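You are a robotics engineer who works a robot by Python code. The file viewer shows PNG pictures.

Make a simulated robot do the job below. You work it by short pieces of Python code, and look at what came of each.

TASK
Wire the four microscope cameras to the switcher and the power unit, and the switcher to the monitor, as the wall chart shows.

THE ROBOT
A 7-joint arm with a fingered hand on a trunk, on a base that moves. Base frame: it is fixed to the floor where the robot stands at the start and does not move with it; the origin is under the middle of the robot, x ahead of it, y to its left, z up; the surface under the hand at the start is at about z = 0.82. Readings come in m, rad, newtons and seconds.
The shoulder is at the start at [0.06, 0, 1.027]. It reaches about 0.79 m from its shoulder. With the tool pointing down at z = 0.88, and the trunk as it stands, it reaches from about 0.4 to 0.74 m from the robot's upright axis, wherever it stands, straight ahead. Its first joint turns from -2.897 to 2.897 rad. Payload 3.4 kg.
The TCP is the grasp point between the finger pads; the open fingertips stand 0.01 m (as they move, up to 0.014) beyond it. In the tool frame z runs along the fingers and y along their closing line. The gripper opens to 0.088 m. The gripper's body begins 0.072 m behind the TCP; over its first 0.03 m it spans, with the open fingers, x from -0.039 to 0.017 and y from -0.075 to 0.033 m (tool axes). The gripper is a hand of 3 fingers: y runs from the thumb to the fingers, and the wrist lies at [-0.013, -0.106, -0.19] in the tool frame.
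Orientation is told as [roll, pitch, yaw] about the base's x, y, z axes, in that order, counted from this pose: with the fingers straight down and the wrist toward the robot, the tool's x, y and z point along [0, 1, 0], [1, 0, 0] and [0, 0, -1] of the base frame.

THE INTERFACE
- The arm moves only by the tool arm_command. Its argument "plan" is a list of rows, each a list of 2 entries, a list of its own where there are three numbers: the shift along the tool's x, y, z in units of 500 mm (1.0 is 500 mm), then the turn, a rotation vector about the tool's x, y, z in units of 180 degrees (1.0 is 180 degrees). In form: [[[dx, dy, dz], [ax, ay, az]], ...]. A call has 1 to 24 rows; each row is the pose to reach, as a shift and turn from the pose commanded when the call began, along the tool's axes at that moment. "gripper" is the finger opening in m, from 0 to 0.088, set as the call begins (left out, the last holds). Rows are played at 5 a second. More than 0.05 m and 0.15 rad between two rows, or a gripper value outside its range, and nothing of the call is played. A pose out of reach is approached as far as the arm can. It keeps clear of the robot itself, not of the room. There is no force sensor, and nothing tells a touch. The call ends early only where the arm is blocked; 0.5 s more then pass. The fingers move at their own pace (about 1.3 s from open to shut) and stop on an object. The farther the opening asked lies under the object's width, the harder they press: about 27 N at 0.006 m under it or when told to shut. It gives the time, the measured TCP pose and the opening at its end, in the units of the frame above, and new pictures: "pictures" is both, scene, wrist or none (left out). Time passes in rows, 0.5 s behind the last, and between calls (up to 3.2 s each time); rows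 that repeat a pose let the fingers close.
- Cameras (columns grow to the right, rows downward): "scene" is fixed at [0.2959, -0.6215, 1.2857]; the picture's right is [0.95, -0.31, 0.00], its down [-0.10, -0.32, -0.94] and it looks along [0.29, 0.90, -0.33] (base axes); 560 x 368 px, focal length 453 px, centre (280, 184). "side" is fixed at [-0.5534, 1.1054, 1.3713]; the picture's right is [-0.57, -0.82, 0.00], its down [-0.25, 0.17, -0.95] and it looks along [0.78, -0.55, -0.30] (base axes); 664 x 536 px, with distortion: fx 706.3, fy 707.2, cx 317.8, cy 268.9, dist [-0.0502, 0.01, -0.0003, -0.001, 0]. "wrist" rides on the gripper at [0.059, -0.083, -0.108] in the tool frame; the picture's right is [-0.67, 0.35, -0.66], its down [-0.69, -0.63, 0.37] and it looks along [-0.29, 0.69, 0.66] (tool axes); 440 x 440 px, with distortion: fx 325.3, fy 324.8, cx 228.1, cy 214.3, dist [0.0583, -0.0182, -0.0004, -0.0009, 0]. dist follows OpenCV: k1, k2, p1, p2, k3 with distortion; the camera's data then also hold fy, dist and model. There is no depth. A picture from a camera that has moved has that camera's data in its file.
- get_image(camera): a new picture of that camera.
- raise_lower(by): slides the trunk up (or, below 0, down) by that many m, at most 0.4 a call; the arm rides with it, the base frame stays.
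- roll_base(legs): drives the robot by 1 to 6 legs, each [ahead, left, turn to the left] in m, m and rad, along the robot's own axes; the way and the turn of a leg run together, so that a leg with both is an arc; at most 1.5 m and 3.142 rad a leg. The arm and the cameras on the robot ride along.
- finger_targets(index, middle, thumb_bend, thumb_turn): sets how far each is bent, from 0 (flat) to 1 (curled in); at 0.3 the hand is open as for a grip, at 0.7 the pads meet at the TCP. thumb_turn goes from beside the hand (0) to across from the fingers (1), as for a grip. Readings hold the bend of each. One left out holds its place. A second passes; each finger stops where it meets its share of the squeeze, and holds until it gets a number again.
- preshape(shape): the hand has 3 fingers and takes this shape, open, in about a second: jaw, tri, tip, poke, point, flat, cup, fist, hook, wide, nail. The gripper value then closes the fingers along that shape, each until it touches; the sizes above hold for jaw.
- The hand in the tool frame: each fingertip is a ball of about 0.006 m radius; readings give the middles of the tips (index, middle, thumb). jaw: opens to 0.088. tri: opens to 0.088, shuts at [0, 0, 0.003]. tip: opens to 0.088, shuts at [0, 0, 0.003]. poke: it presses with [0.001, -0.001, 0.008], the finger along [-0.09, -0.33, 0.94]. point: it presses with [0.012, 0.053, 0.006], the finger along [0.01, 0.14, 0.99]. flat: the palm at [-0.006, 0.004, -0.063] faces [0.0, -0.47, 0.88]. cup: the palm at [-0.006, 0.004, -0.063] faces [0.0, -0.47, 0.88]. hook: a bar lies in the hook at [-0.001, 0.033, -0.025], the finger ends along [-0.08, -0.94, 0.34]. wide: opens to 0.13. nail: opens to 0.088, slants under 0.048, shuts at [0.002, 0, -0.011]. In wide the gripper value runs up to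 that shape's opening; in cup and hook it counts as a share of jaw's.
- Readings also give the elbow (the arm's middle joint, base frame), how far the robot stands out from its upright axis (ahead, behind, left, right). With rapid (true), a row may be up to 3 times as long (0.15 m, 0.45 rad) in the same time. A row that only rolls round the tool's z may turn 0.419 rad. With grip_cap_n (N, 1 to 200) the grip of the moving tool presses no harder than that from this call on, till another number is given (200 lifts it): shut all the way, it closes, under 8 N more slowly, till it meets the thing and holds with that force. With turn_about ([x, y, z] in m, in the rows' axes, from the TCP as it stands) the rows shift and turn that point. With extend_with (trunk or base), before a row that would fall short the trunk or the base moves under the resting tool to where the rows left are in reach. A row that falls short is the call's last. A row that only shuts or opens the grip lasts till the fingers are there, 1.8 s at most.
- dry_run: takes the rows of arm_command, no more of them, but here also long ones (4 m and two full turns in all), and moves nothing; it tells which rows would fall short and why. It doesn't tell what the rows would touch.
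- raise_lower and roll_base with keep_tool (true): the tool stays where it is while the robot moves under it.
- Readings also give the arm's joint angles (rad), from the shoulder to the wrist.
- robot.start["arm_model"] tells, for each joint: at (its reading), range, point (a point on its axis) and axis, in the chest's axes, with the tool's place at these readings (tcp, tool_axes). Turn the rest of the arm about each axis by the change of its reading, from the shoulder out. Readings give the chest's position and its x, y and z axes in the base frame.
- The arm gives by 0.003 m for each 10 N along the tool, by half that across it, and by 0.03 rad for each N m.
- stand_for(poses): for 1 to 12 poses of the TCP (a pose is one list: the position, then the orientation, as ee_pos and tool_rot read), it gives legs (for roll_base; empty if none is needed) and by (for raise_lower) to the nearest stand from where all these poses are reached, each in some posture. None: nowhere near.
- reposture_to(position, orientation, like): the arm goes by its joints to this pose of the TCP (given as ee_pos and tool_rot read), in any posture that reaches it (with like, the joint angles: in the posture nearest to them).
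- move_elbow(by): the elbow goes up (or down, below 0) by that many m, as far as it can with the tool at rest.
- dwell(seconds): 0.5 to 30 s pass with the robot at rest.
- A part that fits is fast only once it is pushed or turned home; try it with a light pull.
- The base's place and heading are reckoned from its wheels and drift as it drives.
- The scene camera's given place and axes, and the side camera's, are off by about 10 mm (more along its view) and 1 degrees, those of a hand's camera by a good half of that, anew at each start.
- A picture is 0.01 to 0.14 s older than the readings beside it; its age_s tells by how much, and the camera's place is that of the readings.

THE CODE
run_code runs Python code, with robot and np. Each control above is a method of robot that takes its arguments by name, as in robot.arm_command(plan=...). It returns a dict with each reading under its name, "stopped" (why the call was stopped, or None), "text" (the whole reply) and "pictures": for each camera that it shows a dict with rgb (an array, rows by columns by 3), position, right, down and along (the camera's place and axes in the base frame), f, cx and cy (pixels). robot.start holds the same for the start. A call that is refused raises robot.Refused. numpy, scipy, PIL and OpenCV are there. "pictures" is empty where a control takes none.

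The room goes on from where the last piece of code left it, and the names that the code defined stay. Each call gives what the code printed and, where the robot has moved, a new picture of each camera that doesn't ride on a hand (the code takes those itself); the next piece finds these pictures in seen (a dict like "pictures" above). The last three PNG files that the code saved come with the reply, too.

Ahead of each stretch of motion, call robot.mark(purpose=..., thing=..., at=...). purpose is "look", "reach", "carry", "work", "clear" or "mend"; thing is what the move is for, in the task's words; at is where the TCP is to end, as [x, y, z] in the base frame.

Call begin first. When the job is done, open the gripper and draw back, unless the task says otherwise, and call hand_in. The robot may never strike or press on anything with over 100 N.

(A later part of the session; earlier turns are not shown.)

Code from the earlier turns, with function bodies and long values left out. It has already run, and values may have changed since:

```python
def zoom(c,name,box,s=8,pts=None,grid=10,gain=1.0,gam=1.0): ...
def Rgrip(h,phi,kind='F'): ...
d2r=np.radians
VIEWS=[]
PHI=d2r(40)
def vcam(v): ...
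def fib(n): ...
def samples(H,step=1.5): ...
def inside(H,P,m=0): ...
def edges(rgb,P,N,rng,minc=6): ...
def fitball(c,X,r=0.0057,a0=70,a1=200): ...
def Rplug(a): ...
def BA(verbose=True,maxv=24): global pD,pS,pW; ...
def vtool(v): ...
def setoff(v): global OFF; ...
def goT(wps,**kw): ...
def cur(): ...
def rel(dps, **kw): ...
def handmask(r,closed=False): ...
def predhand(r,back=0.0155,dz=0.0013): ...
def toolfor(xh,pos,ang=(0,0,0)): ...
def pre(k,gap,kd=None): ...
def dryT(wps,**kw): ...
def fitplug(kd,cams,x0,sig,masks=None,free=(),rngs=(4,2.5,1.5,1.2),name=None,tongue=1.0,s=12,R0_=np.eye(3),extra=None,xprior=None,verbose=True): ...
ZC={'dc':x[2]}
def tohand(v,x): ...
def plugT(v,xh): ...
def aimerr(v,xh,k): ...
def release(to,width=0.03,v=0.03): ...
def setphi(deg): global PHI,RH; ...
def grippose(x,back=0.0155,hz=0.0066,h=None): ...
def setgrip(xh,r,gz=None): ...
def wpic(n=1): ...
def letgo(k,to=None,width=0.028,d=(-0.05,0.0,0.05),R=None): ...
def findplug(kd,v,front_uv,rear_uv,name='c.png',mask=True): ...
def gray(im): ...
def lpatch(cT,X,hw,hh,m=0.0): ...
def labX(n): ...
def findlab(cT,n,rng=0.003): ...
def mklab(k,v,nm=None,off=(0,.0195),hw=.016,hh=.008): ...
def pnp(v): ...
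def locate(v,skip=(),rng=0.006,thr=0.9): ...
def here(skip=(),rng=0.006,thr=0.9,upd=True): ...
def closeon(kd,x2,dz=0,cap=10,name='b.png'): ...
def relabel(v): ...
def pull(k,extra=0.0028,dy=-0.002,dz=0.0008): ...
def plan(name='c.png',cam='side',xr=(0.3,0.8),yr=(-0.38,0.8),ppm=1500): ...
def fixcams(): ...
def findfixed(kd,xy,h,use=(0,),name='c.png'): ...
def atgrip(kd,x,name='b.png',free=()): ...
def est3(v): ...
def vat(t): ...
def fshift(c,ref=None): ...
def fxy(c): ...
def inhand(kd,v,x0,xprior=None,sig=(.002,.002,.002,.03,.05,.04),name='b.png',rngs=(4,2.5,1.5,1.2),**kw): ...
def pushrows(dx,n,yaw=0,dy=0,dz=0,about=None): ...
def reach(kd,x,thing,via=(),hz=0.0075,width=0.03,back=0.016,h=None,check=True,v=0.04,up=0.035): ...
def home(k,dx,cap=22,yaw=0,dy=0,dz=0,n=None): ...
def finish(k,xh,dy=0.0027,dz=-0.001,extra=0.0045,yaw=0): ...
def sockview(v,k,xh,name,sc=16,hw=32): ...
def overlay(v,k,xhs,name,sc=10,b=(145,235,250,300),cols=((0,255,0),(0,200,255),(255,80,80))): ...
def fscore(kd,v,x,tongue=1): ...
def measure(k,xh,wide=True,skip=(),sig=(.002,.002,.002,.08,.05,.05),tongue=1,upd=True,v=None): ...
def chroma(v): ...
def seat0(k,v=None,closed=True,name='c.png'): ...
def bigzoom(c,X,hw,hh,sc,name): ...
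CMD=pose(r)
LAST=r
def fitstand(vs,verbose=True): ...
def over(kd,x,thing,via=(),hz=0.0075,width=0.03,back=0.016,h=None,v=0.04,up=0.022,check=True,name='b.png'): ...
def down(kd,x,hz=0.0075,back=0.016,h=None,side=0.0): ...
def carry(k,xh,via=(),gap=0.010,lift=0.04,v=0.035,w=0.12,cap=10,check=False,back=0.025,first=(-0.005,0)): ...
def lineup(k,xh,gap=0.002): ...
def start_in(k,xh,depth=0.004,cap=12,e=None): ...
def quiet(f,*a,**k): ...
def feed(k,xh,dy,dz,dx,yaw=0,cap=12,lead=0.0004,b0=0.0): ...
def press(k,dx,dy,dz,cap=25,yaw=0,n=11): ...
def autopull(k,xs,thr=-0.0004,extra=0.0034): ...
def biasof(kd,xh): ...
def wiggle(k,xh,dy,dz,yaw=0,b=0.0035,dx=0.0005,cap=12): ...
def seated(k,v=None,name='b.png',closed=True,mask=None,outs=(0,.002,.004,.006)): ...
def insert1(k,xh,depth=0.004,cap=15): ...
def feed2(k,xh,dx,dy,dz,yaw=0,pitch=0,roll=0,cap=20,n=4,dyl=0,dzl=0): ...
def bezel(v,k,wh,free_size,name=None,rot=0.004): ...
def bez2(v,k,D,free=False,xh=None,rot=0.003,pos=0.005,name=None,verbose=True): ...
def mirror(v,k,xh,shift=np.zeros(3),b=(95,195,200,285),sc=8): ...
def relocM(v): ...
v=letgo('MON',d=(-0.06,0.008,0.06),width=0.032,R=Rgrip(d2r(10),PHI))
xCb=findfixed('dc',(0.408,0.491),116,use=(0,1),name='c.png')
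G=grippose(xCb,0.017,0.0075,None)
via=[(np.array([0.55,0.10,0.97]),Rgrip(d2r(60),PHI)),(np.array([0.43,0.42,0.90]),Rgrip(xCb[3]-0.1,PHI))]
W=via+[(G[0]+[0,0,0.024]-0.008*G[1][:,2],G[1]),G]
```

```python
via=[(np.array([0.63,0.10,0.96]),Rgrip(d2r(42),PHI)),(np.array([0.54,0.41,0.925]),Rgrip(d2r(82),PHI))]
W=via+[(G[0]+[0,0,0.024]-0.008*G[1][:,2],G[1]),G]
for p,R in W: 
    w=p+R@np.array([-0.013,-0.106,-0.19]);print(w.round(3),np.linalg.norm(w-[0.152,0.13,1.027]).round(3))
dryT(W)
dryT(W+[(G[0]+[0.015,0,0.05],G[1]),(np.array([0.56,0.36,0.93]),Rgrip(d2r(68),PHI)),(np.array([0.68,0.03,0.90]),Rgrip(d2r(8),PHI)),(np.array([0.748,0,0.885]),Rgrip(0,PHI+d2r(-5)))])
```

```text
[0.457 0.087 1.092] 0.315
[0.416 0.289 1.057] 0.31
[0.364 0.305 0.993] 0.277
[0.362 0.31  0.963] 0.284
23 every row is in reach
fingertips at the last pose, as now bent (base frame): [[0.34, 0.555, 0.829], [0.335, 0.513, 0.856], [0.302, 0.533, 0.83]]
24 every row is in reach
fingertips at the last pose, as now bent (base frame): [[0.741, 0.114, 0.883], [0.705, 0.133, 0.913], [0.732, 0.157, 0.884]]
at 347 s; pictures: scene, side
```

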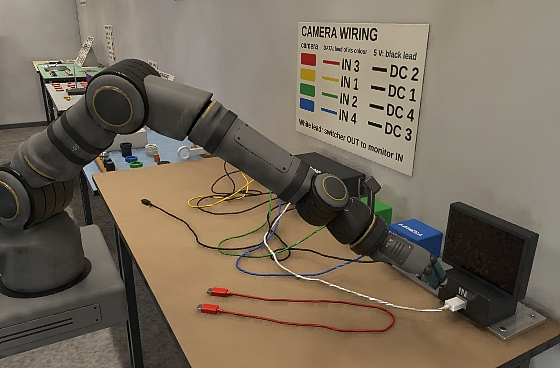

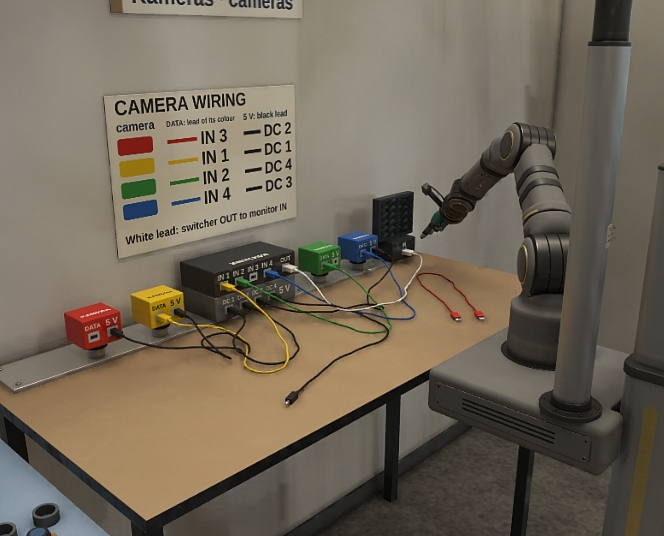

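```python
x1=over('dc',xCb,"black 5 V lead from DC 4, free plug",via=via,width=0.028,hz=0.0075,back=0.017,up=0.02,check=False,v=0.045)
print(x1)
```

```text
t 352.1 T [0.4168 0.4706 0.8577] err mm [ 0.  -0.5 -0.4] mrad [-5.1 -0.7 -5.7] w 0.0282 q [-1.515, 0.492, -0.808, 2.37, 2.443, 0.726, -1.48] chest z 1.0271
here [0.4161 0.4691 0.8576] off [-0.7 -2.1 -0.4] ['rD'] [] res 0.02 d [-1.8 -0.6  0.  -0.1  0.3  0.2] sd [0.42 0.48 0.5 ]
plug [0.4078 0.4912 0.8264] deg [111.2  -0.    0. ] {} sd [0.09 0.13 0.2 ] [0.4 0.1 0.1] n 98 med px 0.12
[ 0.4078  0.4912  0.8264  1.9401 -0.0002  0.0001]
at 352 s; pictures: scene, side, a.png, b.png
```

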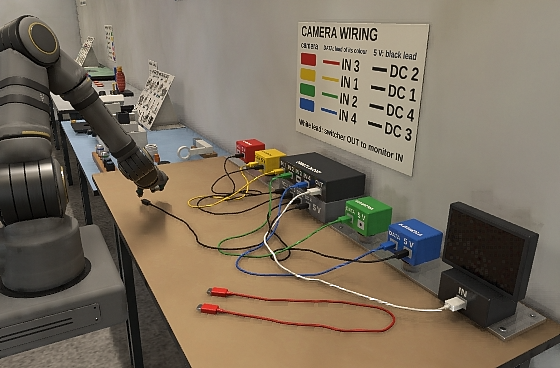

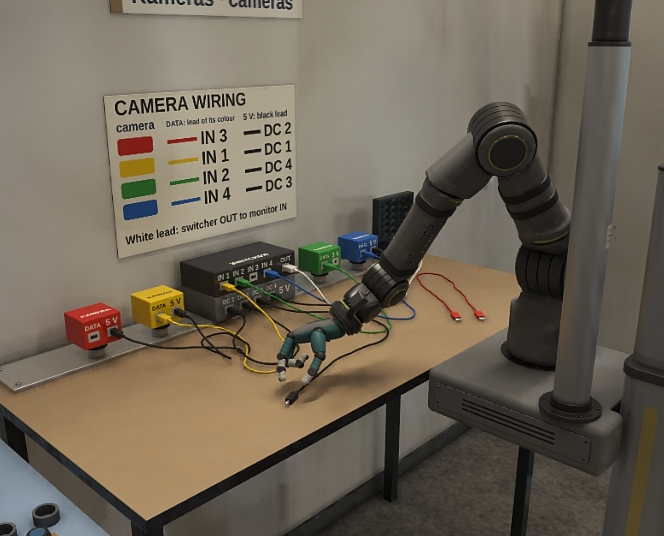

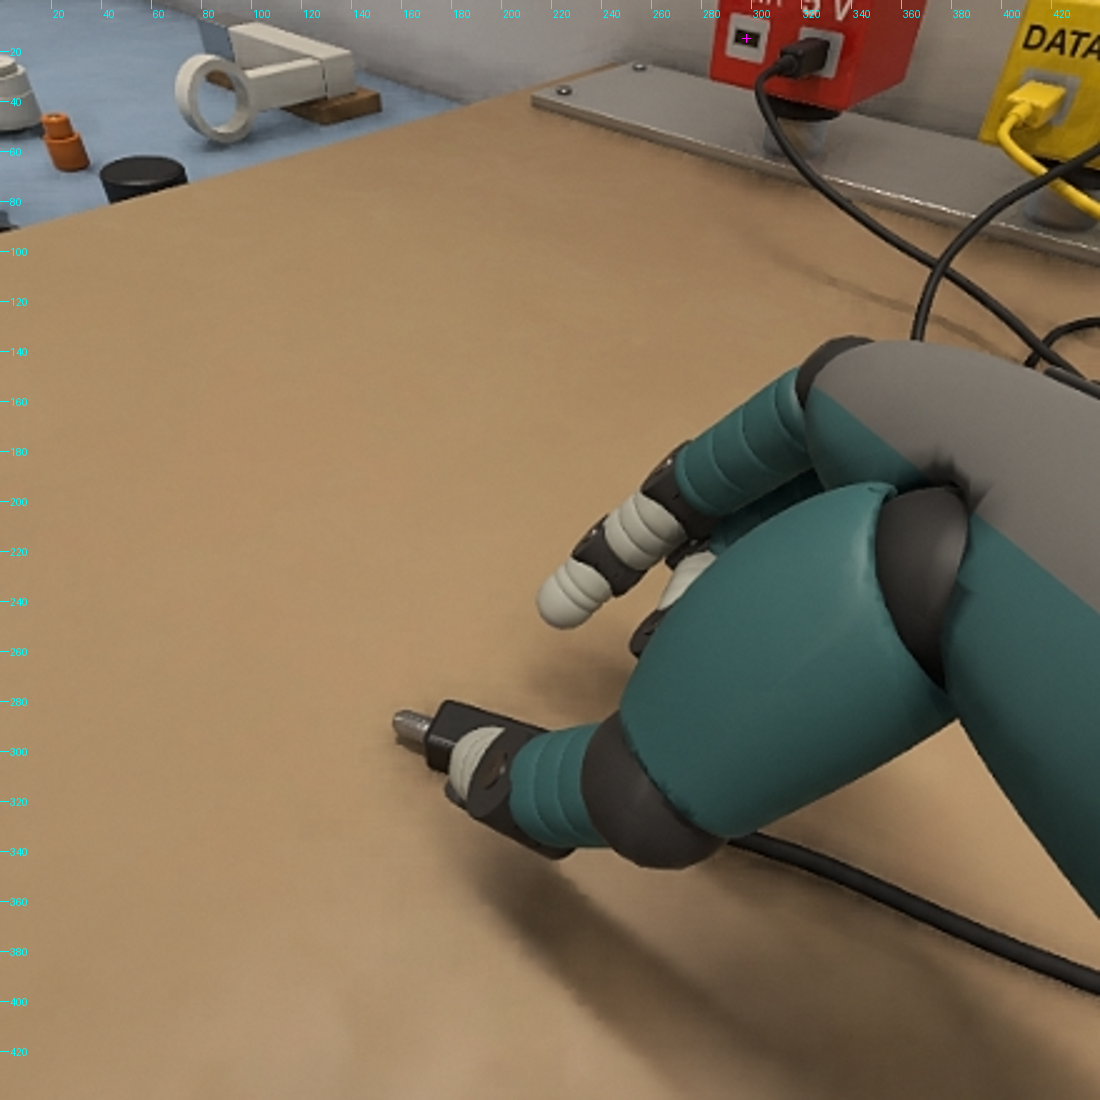

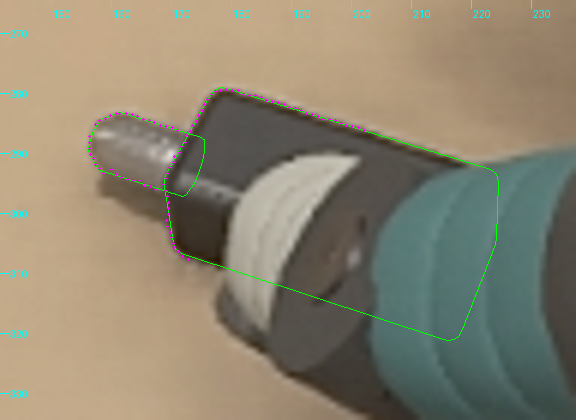

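```python
OFF=(np.array([-.0006,-.0018,-.0009]),np.eye(3))
x2=down('dc',x1,0.0075,0.017,None)
```

```text
t 353.2 T [0.416  0.4756 0.8304] err mm [ 0.8  0.2 -0.9] mrad [ 1.7 -4.7 -2. ] w 0.0282 q [-1.48, 0.627, -0.756, 2.339, 2.52, 0.826, -1.504] chest z 1.0271
here [0.4158 0.4739 0.8305] off [ 0.6 -1.5 -0.7] [] [] res 0 d [0. 0. 0. 0. 0. 0.] sd [0.8 0.8 0.8]
plug [0.4093 0.4912 0.8265] deg [110.8  -0.    0. ] {} sd [0.1  0.13 0.18] [0.2 0.1 0.1] n 162 med px 0.13
balls in plug frame [[-16.6, -19.3, 0.9], [-16.9, 19.8, 2.0]] height [6.6 7.7]
 z by size - rest z, mm 0.93
at 353 s; pictures: scene, side, b.png
```

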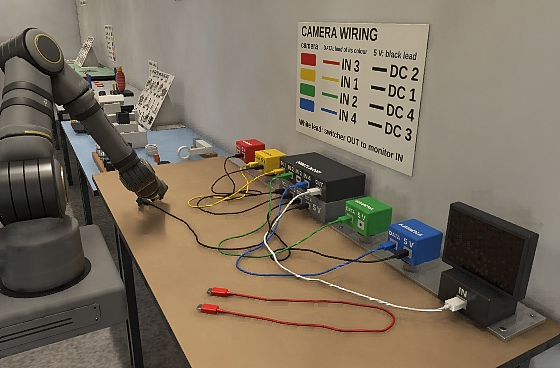

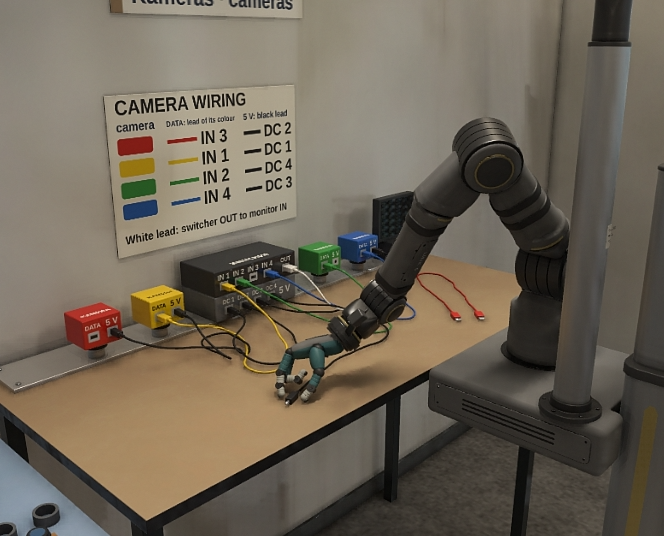

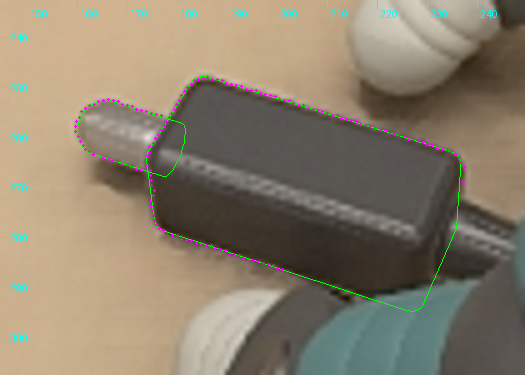

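```python
xh=closeon('dc',x2,dz=0.0005,cap=12)
biasof('dc',xh)
OFF=(np.array([.0003,-.0020,-.0020]),np.eye(3))
xc=xh.copy(); xc[4]=xh[4]+d2r(-3)
via=[(np.array([0.555,0.37,0.94]),Rgrip(d2r(68),PHI)),(np.array([0.645,0.07,0.935]),Rgrip(d2r(16),PHI))]
carry('gP',xc,via,check=True,lift=0.055,back=0.025,first=(0.018,0.0))
```

```text
t 354.8 T [0.4143 0.474  0.8318] err mm [-0.9 -1.4  0. ] mrad [ 1.7 -4.7 -2. ] w 0.0052 q [-1.482, 0.621, -0.757, 2.34, 2.519, 0.824, -1.506] chest z 1.0271
[[0.0077, 0.0068, 0.0036], [-0.0059, -0.0032, -0.045], [-0.0024, -0.0102, 0.0016]] [ 27.5   0.  -17.2]
here [0.4157 0.4737 0.8307] off [ 0.6 -1.5 -0.7] [] [] res 0 d [0. 0. 0. 0. 0. 0.] sd [0.8 0.8 0.8]
plug [0.4039 0.4887 0.8265] deg [129.8  -0.1  -0.9] {} sd [0.09 0.12 0.15] [0.5 0.5 1.6] n 112 med px 0.28
 in hand [ 0.0108 -0.0056  0.0154] [18.6 -0.3 -0.8] balls [[-13.6, -8.6, 6.6], [-16.6, 10.4, 1.6]] {'g': array([-0.0151,  0.    ,  0.0041]), 'z': np.float64(0.002777675549792996)}
 bias tip [-0.39  0.57  0.86] face [-0.39  0.55  0.84] deg [ 0.1 -0.1 -2.4]
23 every row is in reach
fingertips at the last pose, as now bent (base frame): [[0.713, 0.123, 0.887], [0.673, 0.138, 0.922], [0.715, 0.141, 0.888]]
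at 356 s; pictures: scene, side, b.png
```

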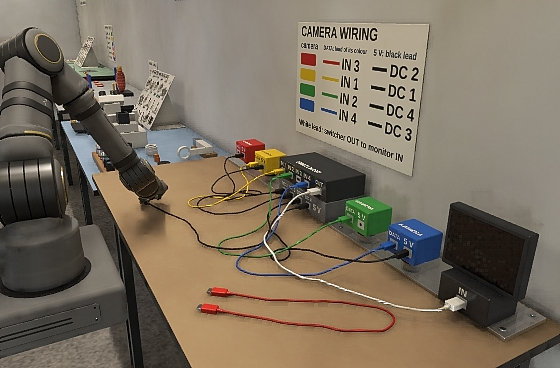

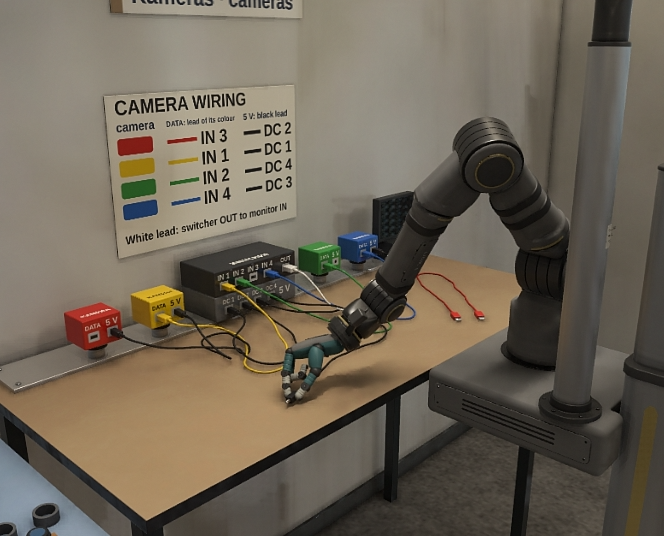

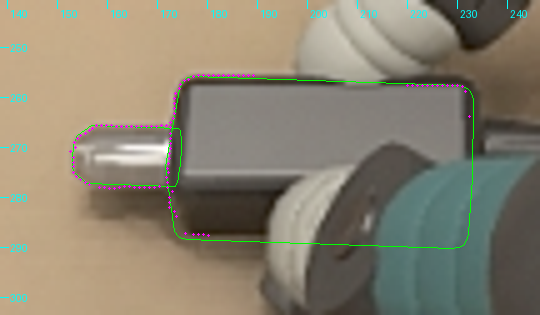

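```python
robot.mark(purpose='mend',thing="black 5 V lead from DC 4, free plug",at=(CMD[0]+[0,0,0.0015]).tolist())
r=rel([(0,0,0.0015)]*2,gripper=0.024);print(r['fingertips'])
x2=atgrip('dc',np.r_[0.406,0.490,ZC['dc'],d2r(122),0,0])
```

```text
t 356.8 T [0.4153 0.4748 0.8327] err mm [ 0.1 -0.6 -0.6] mrad [ 0.2 -6.3 -1. ] w 0.0162 q [-1.482, 0.616, -0.759, 2.342, 2.513, 0.82, -1.504] chest z 1.0271
[[0.0015, 0.0158, 0.0041], [-0.0071, -0.002, -0.0473], [0.0032, -0.0182, 0.003]]
here [0.4154 0.4724 0.8333] off [ 0.2 -3.   0. ] [] [] res 0 d [0. 0. 0. 0. 0. 0.] sd [0.8 0.8 0.8]
plug [0.4066 0.4906 0.8266] deg [112.7  -0.    0. ] {} sd [0.1  0.14 0.19] [0.2 0.1 0.1] n 142 med px 0.13
balls in plug frame [[-16.8, -17.0, 4.7], [-15.3, 17.0, 6.5]] height [10.5 12.4]
 z by size - rest z, mm 1.51
at 357 s; pictures: scene, side, b.png
```

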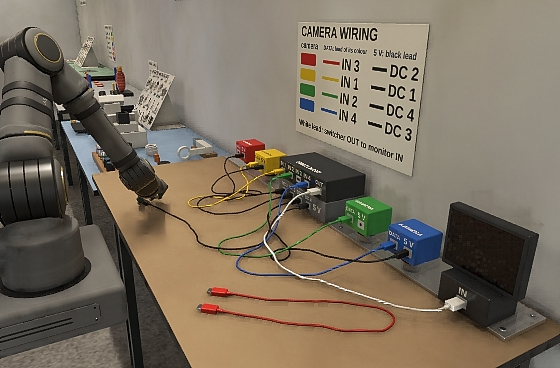

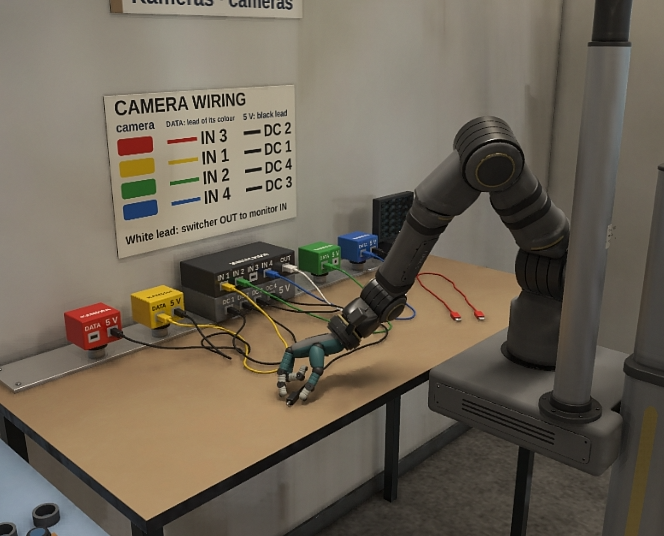

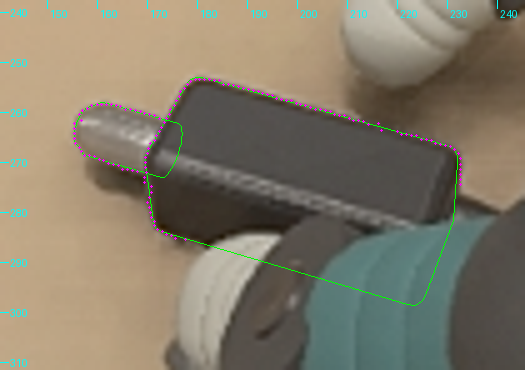

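```python
rr=robot.get_image(camera='wrist');print({k:rr[k] for k in rr if k not in('pictures','text')})
print(fxy(rr['pictures']['wrist']))
zoom(rr['pictures']['wrist'],'a.png',(130,170,330,350),6,grid=20,gam=0.8)
```

```text
{'stopped': None, 'taken': ''}
(array([[ 0.0017,  0.0165],
       [ 0.0019, -0.0187]]), array([0.8941, 0.8829]))
at 357 s; pictures: a.png
```

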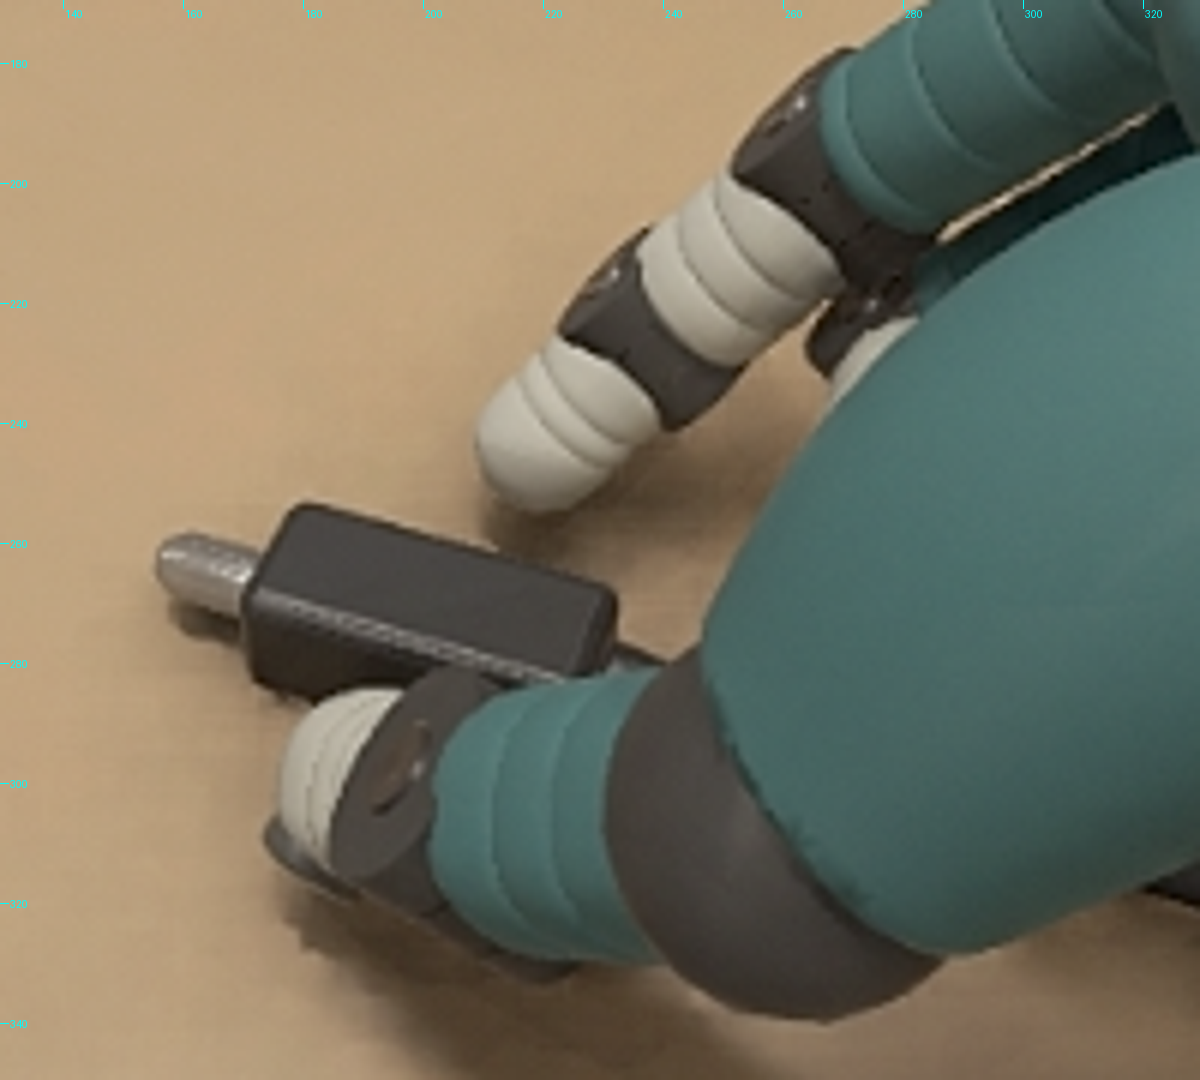

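```python
x2[2]=ZC['dc']+0.0013
xh=closeon('dc',np.r_[quiet(fitplug,'dc',[vcam(VIEWS[-1])],x2,[.003,.003,.0002,.1,.002,.002],[handmask(LAST)],rngs=(3,1.5,1.2))[0][:6]],dz=-0.0006,cap=10)
biasof('dc',xh)
```

```text
t 358.6 T [0.4155 0.4743 0.8316] err mm [ 0.3 -1.1 -1.1] mrad [ 0.2 -6.3 -1. ] w 0.0081 q [-1.482, 0.618, -0.759, 2.342, 2.515, 0.822, -1.506] chest z 1.0271
[[0.0009, 0.0078, 0.0038], [-0.0083, -0.0039, -0.0451], [0.0002, -0.0113, 0.0021]] [5.  0.  2.4]
here [0.4153 0.4719 0.8308] off [ 0.2 -3.   0. ] [] [] res 0 d [0. 0. 0. 0. 0. 0.] sd [0.8 0.8 0.8]
plug [0.405  0.4879 0.8277] deg [114.3   0.3  -1.8] {} sd [0.08 0.11 0.15] [0.5 0.5 1.1] n 113 med px 0.13
 in hand [ 0.0119 -0.0038  0.0147] [ 3.2  0.2 -1.6] balls [[-16.1, -10.8, 0.4], [-16.7, 8.4, 1.8]] {'g': array([-0.0164,  0.    ,  0.0011]), 'z': np.float64(0.002930287369039034)}
 bias tip [ 0.81 -1.13 -1.74] face [ 0.81 -1.19 -1.75] deg [ 0.4 -0.1  0.8]
at 359 s; pictures: scene, side, b.png
```

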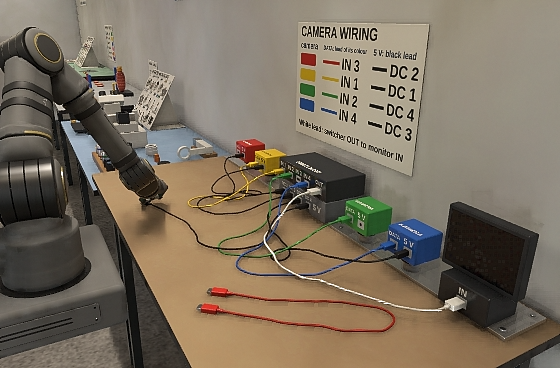

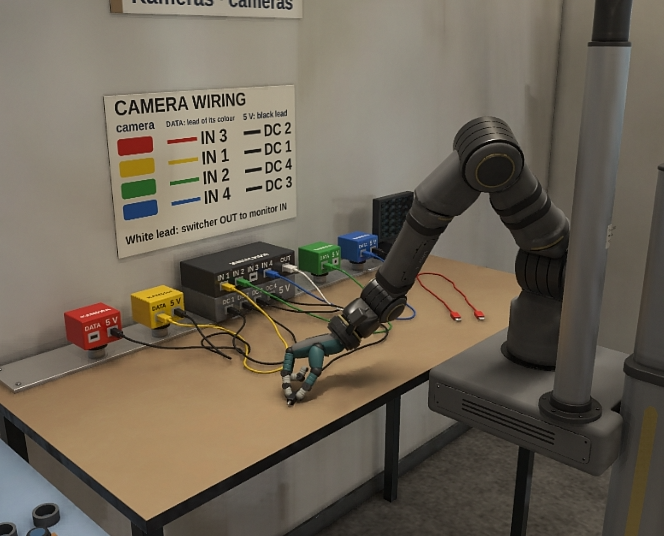

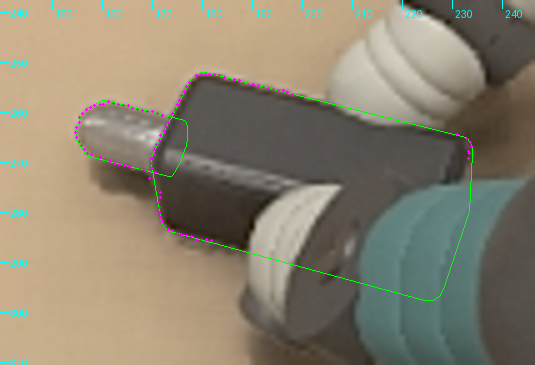

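```python
xh=inhand('dc',VIEWS[-1],xh,sig=(.002,.002,.002,.08,.05,.05),rngs=(1.5,1.2),name=None)
OFF=(np.array([.0003,-.0020,-.0020]),np.eye(3))
xc=xh.copy(); xc[4]=xh[4]+d2r(-3)
carry('gP',xc,via,check=True,lift=0.055,back=0.025,first=(0.018,0.0))
r=carry('gP',xc,via,lift=0.055,back=0.025,first=(0.018,0.0),cap=14)
xh=measure('gP',xc)
```

```text
plug [ 0.0113 -0.0026  0.0166] deg [ 3.7  0.1 -0.8] {} sd [0.1  0.17 0.25] [0.5 0.7 1.3] n 115 med px 0.14
 balls in plug [[-16.9, -9.4, 2.4], [-17.4, 9.7, 3.4]] y img -1.40 read -1.75 [0.93 0.91] prior res [-0.01]
21 every row is in reach
fingertips at the last pose, as now bent (base frame): [[0.712, 0.121, 0.887], [0.674, 0.127, 0.918], [0.708, 0.14, 0.887]]
t 363.5 T [ 0.7226 -0.0021  0.8891] err mm [ 1.5 -1.7 -0.8] mrad [ 1.1  1.1 -0.1] w 0.007 q [-0.487, 0.796, -0.679, 1.62, 2.44, -0.424, -0.578] chest z 1.0268
[[0.0012, 0.0075, 0.0027], [-0.0072, -0.0013, -0.0488], [0.0007, -0.0103, 0.002]] [2.7 0.  0.6]
here [ 0.7223 -0.0025  0.8884] off [ 1.2 -2.1 -1.5] ['gP'] ['LgD', 'LgP', 'LbD'] res 0.17 d [ 0.8  0.3 -0.4 -0.1 -0.3 -0.5] sd [0.22 0.21 0.23]
 scores [0.2  0.81 0.81]
plug [ 0.0136 -0.0023  0.0165] deg [ 2.5 -2.9  1.6] {} sd [0.14 0.21 0.29] [0.6 0.9 1.3] n 120 med px 0.14
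 balls in plug [[-18.7, -8.8, 3.1], [-18.7, 9.0, 2.8]] y img -1.17 read -1.40 [0.94 0.95] prior res [-0.05]
 tip - socket mm [-7.44 -0.79  1.9 ] plug deg [-1.1  0.2  2.5]
at 363 s; pictures: scene, side, b.png, a.png
```

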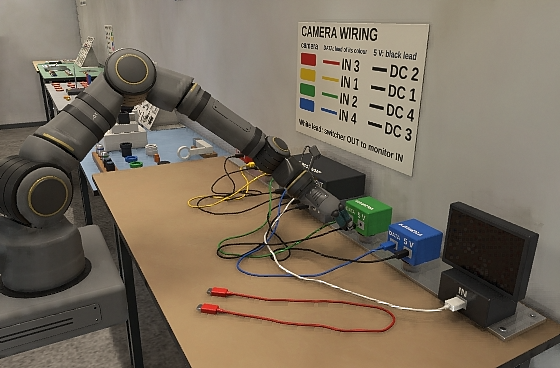

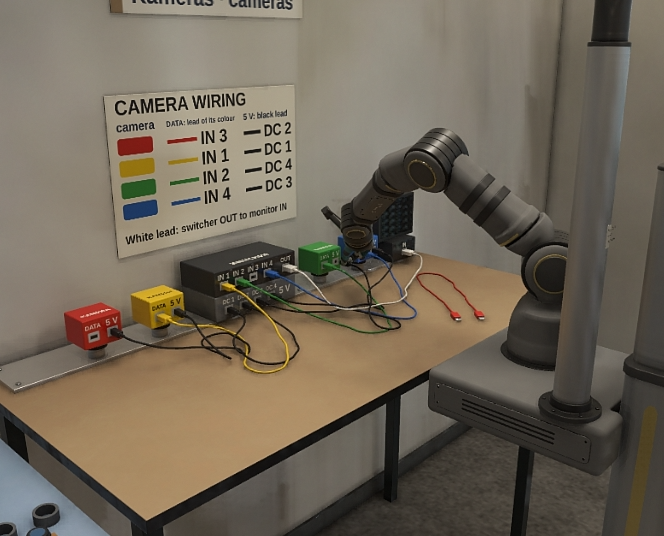

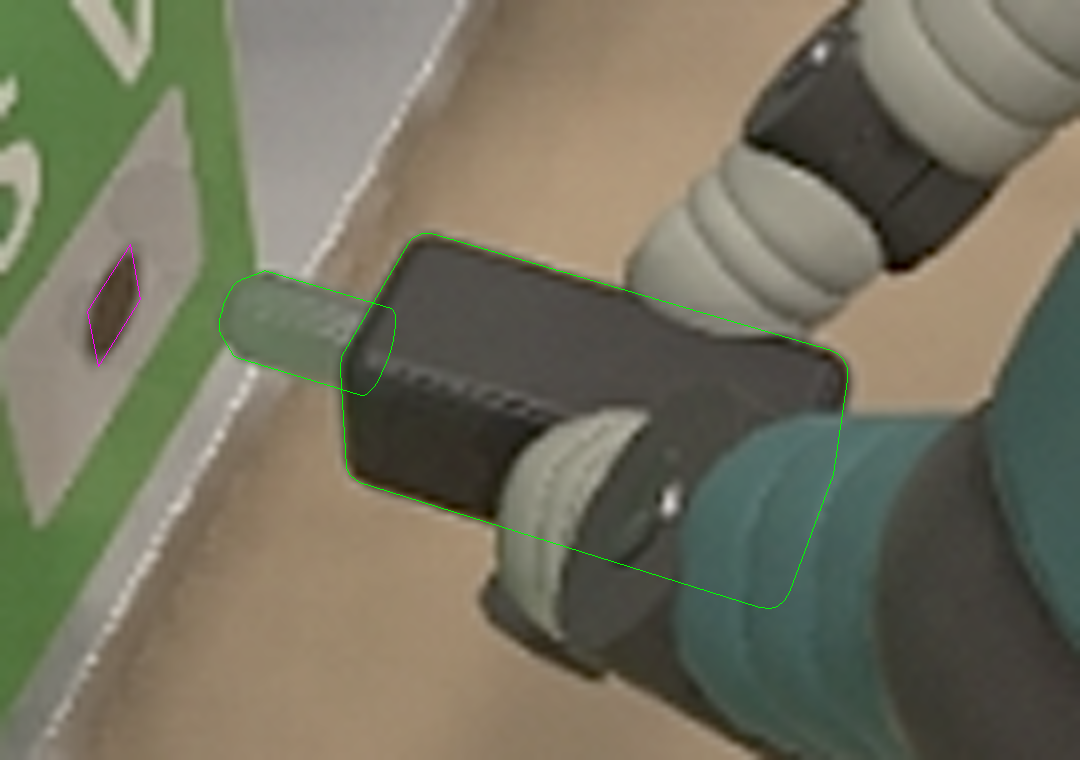

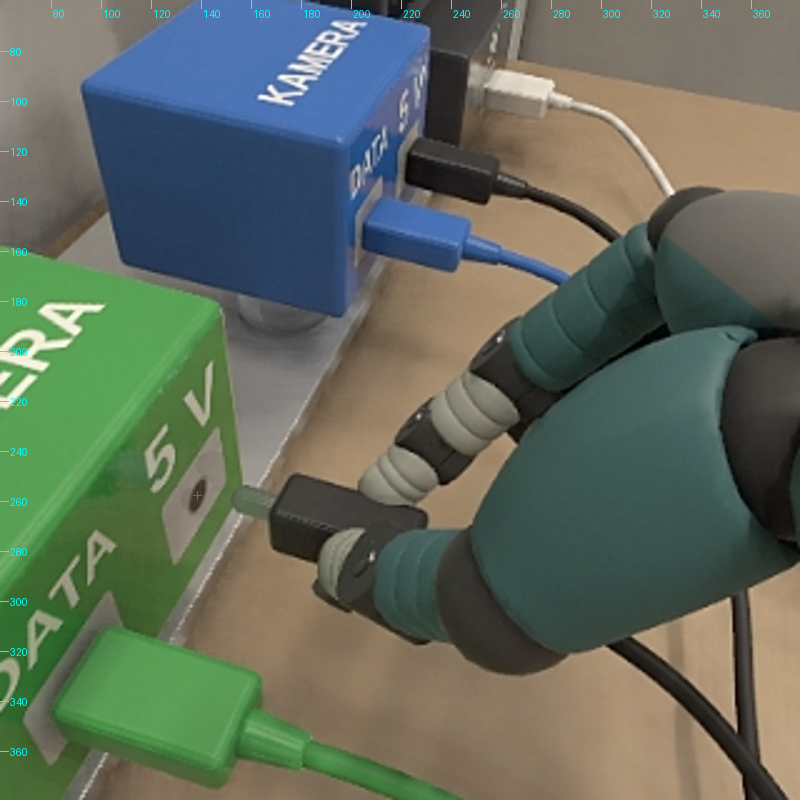

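```python
xh=insert1('gP',xh,cap=14)
```

```text
t 365.2 T [ 0.7251 -0.0016  0.8862] err mm [-1.6 -1.6 -1.8] mrad [ 0.7 -3.7 -0.8] w 0.007 q [-0.525, 0.838, -0.723, 1.616, 2.402, -0.403, -0.532] chest z 1.0268
[[0.0012, 0.0075, 0.0027], [-0.0072, -0.0013, -0.0488], [0.0007, -0.0103, 0.002]]
here [ 0.7262 -0.0021  0.8862] off [-0.4 -2.1 -1.8] ['gP'] ['LgD', 'LgP', 'LbD'] res 0.18 d [-0.3  0.6 -0.4  0.3 -0.1  0.7] sd [0.23 0.2  0.24]
 scores [0.77 0.76 0.77]
plug [ 0.0138 -0.0024  0.0163] deg [ 3.  -3.3  1.2] {} sd [0.1  0.17 0.25] [0.5 0.6 0.9] n 123 med px 0.14
 balls in plug [[-18.8, -8.8, 3.0], [-18.7, 9.0, 2.8]] y img -1.14 read -1.40 [0.95 0.97] prior res [-0.04]
 tip - socket mm [-3.55  0.24  0.25] plug deg [ 0.6 -0.8 -0.3]
 tip - socket mm [-3.55  0.24  0.25] plug deg [ 0.6 -0.8 -0.3]
 tip - socket mm [-3.61  0.04 -0.03] plug deg [ 0.1 -0.4 -0. ]
t 366.4 T [ 0.7324 -0.0009  0.8866] err mm [-1.8 -1.  -1.2] mrad [ 0.7 -2.7 -0.8] w 0.007 q [-0.496, 0.85, -0.696, 1.574, 2.41, -0.424, -0.552] chest z 1.0269
[[0.0012, 0.0075, 0.0027], [-0.0072, -0.0013, -0.0488], [0.0007, -0.0103, 0.002]]
here [ 0.7327 -0.0021  0.8869] off [-0.4 -2.1 -1.8] [] ['LgD', 'LgP'] res 0.2 d [-0.9 -1.  -0.3 -0.7  0.7  0.7] sd [0.24 0.22 0.38]
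 scores [0.84 0.86 0.86]
plug [ 0.013  -0.0025  0.0159] deg [ 3.5 -3.2  1.2] {} sd [0.16 0.24 0.31] [0.8 1.1 1.3] n 81 med px 0.13
 balls in plug [[-18.0, -8.8, 3.2], [-17.8, 9.0, 3.0]] y img -1.10 read -1.40 [0.95 0.97] prior res [-0.05]
 tip - socket mm [2.08 0.36 0.62] plug deg [ 0.9 -0.6 -0.5]
 give [-1.1 -0.1  0.9]
at 366 s; pictures: scene, side, b.png, a.png
```

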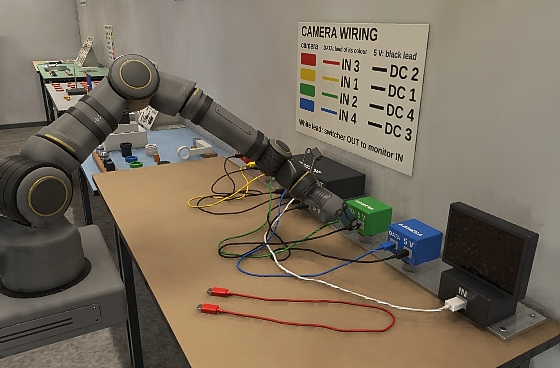

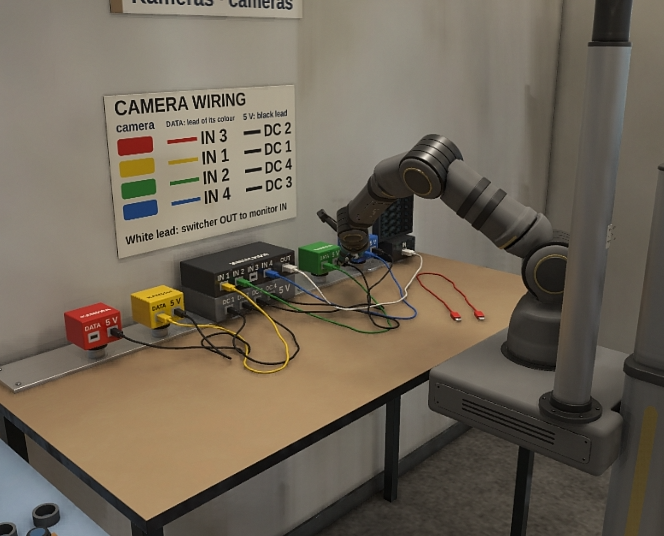

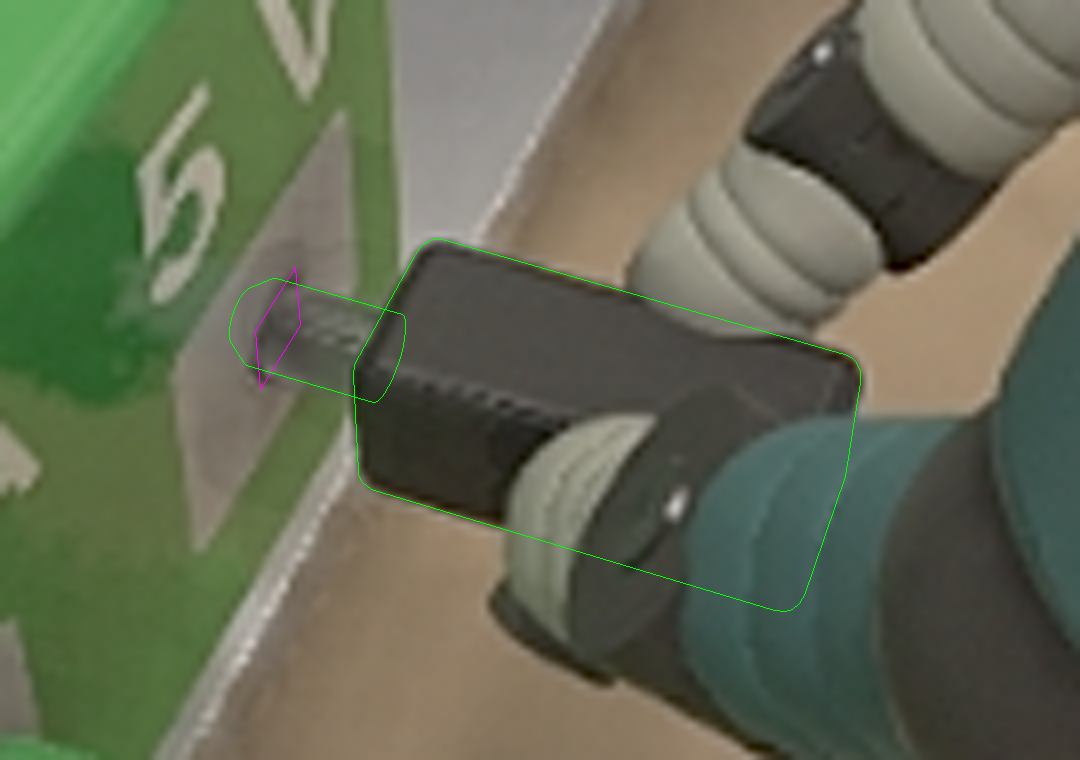

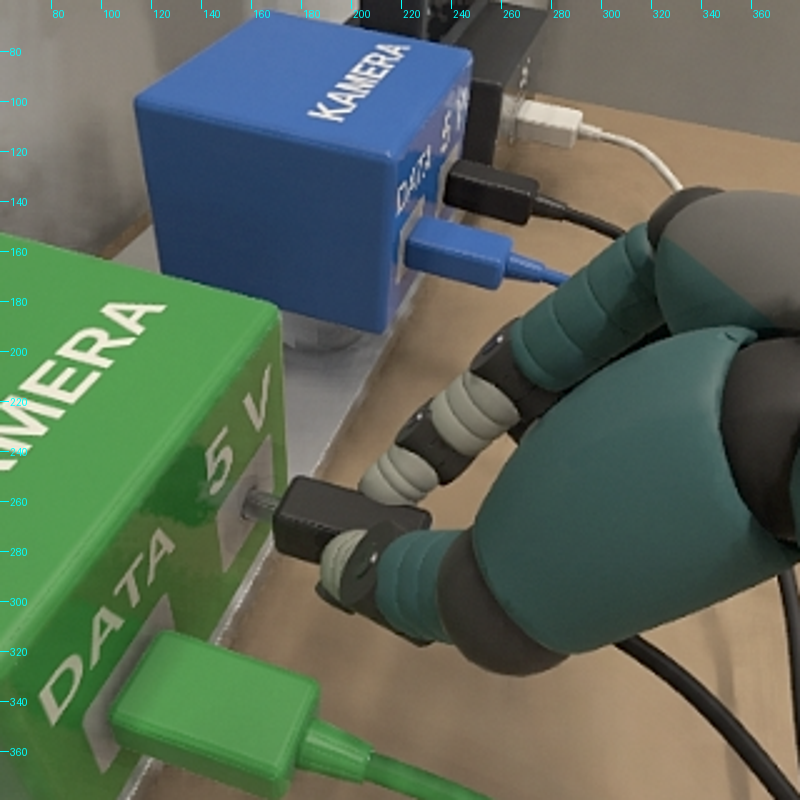

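```python
xs=press('gP',0.0072+0.0054,dy=0.0024,dz=-0.0010)
xs=autopull('gP',xs,extra=0.004)
```

```text
t 368.7 T [ 0.7404 -0.0001  0.8871] err mm [-6.4 -2.5  0.3] mrad [-1.2 -1.6 -4.8] w 0.0048 q [-0.461, 0.869, -0.661, 1.515, 2.423, -0.456, -0.574] chest z 1.0261
[[0.001, 0.0078, 0.004], [-0.0072, -0.0013, -0.0488], [-0.0009, -0.0087, 0.0019]]
here [ 0.7417 -0.0017  0.8867] off [-0.4 -2.1 -1.8] [] ['LgD', 'LgP'] res 0.12 d [-0.4 -0.2 -0.1 -0.1  0.2  0.5] sd [0.2  0.2  0.34]
 tips - socket [[-15.3, -8.8, 2.3], [-17.3, 7.8, 2.2]] give [-4.6 -2.1  1.7]
 seat gP face - panel mm [-0.07  0.06 -0.01] deg [ 1.3 -0.4  0.3] score 1.0
t 369.6 T [ 0.7371 -0.0011  0.8861] err mm [-1.1 -1.5 -2. ] mrad [-0.3 -3.6 -0.8] w 0.0057 q [-0.478, 0.855, -0.679, 1.553, 2.407, -0.433, -0.555] chest z 1.0266
[[0.0055, 0.0086, 0.0035], [-0.0072, -0.0013, -0.0488], [0.003, -0.0105, 0.0014]]
here [ 0.738  -0.0021  0.8853] off [-0.4 -2.1 -1.8] [] ['LgD', 'LgP'] res 0.1 d [ 0.7 -0.5  0.  -0.3 -0.5 -0.3] sd [0.21 0.21 0.32]
 seat gP face - panel mm [-0.06  0.14  0.03] deg [0.6 0.6 0.4] score 1.0
PULLED give [ 0.2 -0.3 -1. ]
at 370 s; pictures: scene, side, a.png, b.png
```

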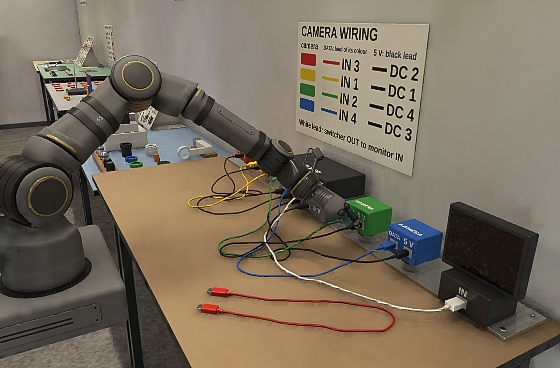

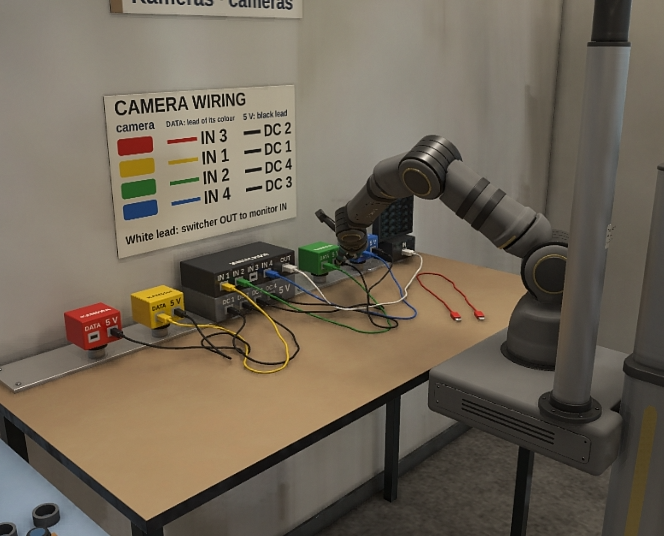

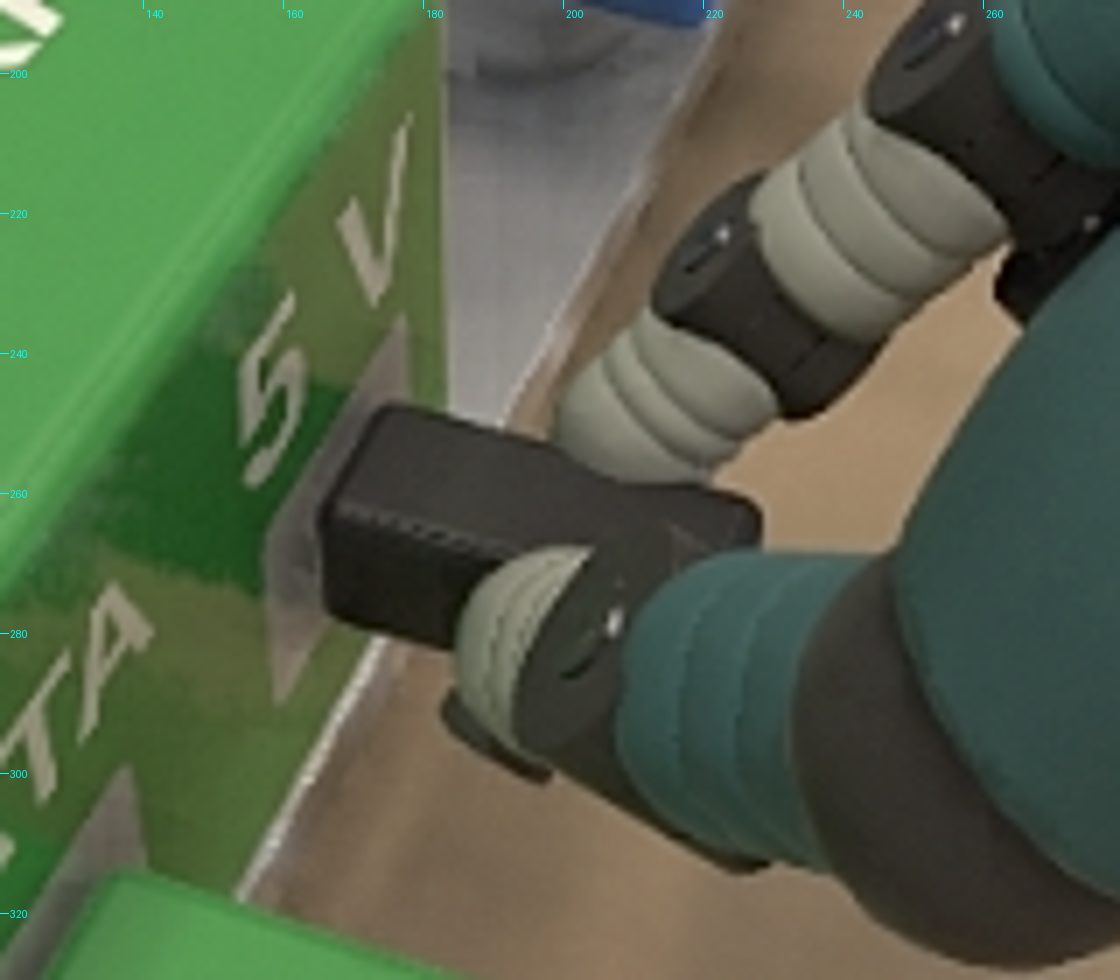

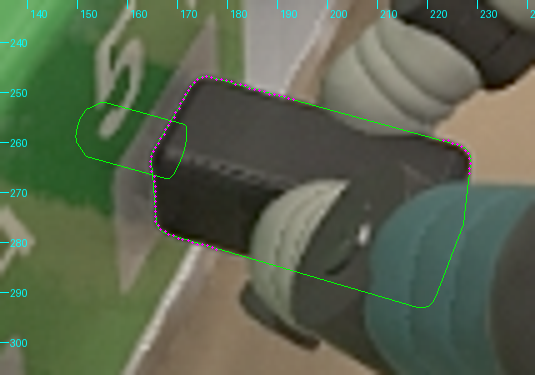

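```python
v=letgo('gP',d=(-0.055,-0.004,0.055),width=0.024,R=Rgrip(d2r(12),PHI))
for k in ('gD','bD','bP','MON'): seated(k,v,closed=False,outs=(0,.002),name=None)
xRa=findfixed('usb',(0.4165,-0.008),140,use=(0,1),name=None)
xRb=findfixed('usb',(0.383,-0.047),137.5,use=(0,1),name='c.png')
```

```text
t 372.4 T [ 0.684  -0.0043  0.9431] err mm [ 0.8 -0.6 -0. ] mrad [-3.2 -0.5 -5.4] w 0.024 q [-0.688, 0.56, -0.958, 1.95, 2.133, -0.072, -0.534] chest z 1.0266
here [ 0.6833 -0.0052  0.941 ] off [ 0.2 -1.6 -2.1] [] ['LgD', 'LgP', 'LbD', 'LbP'] res 0.11 d [-0.  -0.9 -0.8 -0.3  0.4 -0.8] sd [0.32 0.29 0.24]
 seat gP face - panel mm [-0.09  0.09  0.12] deg [0.4 0.9 2.2] score 0.9
 seat gD face - panel mm [-0.14  0.3   0.03] deg [-0.1  0.   1. ] score 0.66
 seat bD face - panel mm [ 0.07  0.16 -0.11] deg [-0.1 -1.6  3.1] score 0.89
 seat bP face - panel mm [-0.34  0.34 -0.27] deg [-1.3 -1.7 -0.6] score 0.83
 seat MON face - panel mm [ 0.02 -0.02  0.05] deg [-3.2  1.5  0.6] score 0.85
plug [ 0.4152 -0.0079  0.825 ] deg [140.7  -0.    0. ] {} sd [0.46 0.5  0.16] [1.9 0.1 0.1] n 75 med px 0.13
plug [ 0.3815 -0.0471  0.825 ] deg [137.8  -0.    0. ] {} sd [0.41 0.47 0.16] [1.8 0.1 0.1] n 77 med px 0.14
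at 372 s; pictures: scene, side, a.png, b.png, c.png
```

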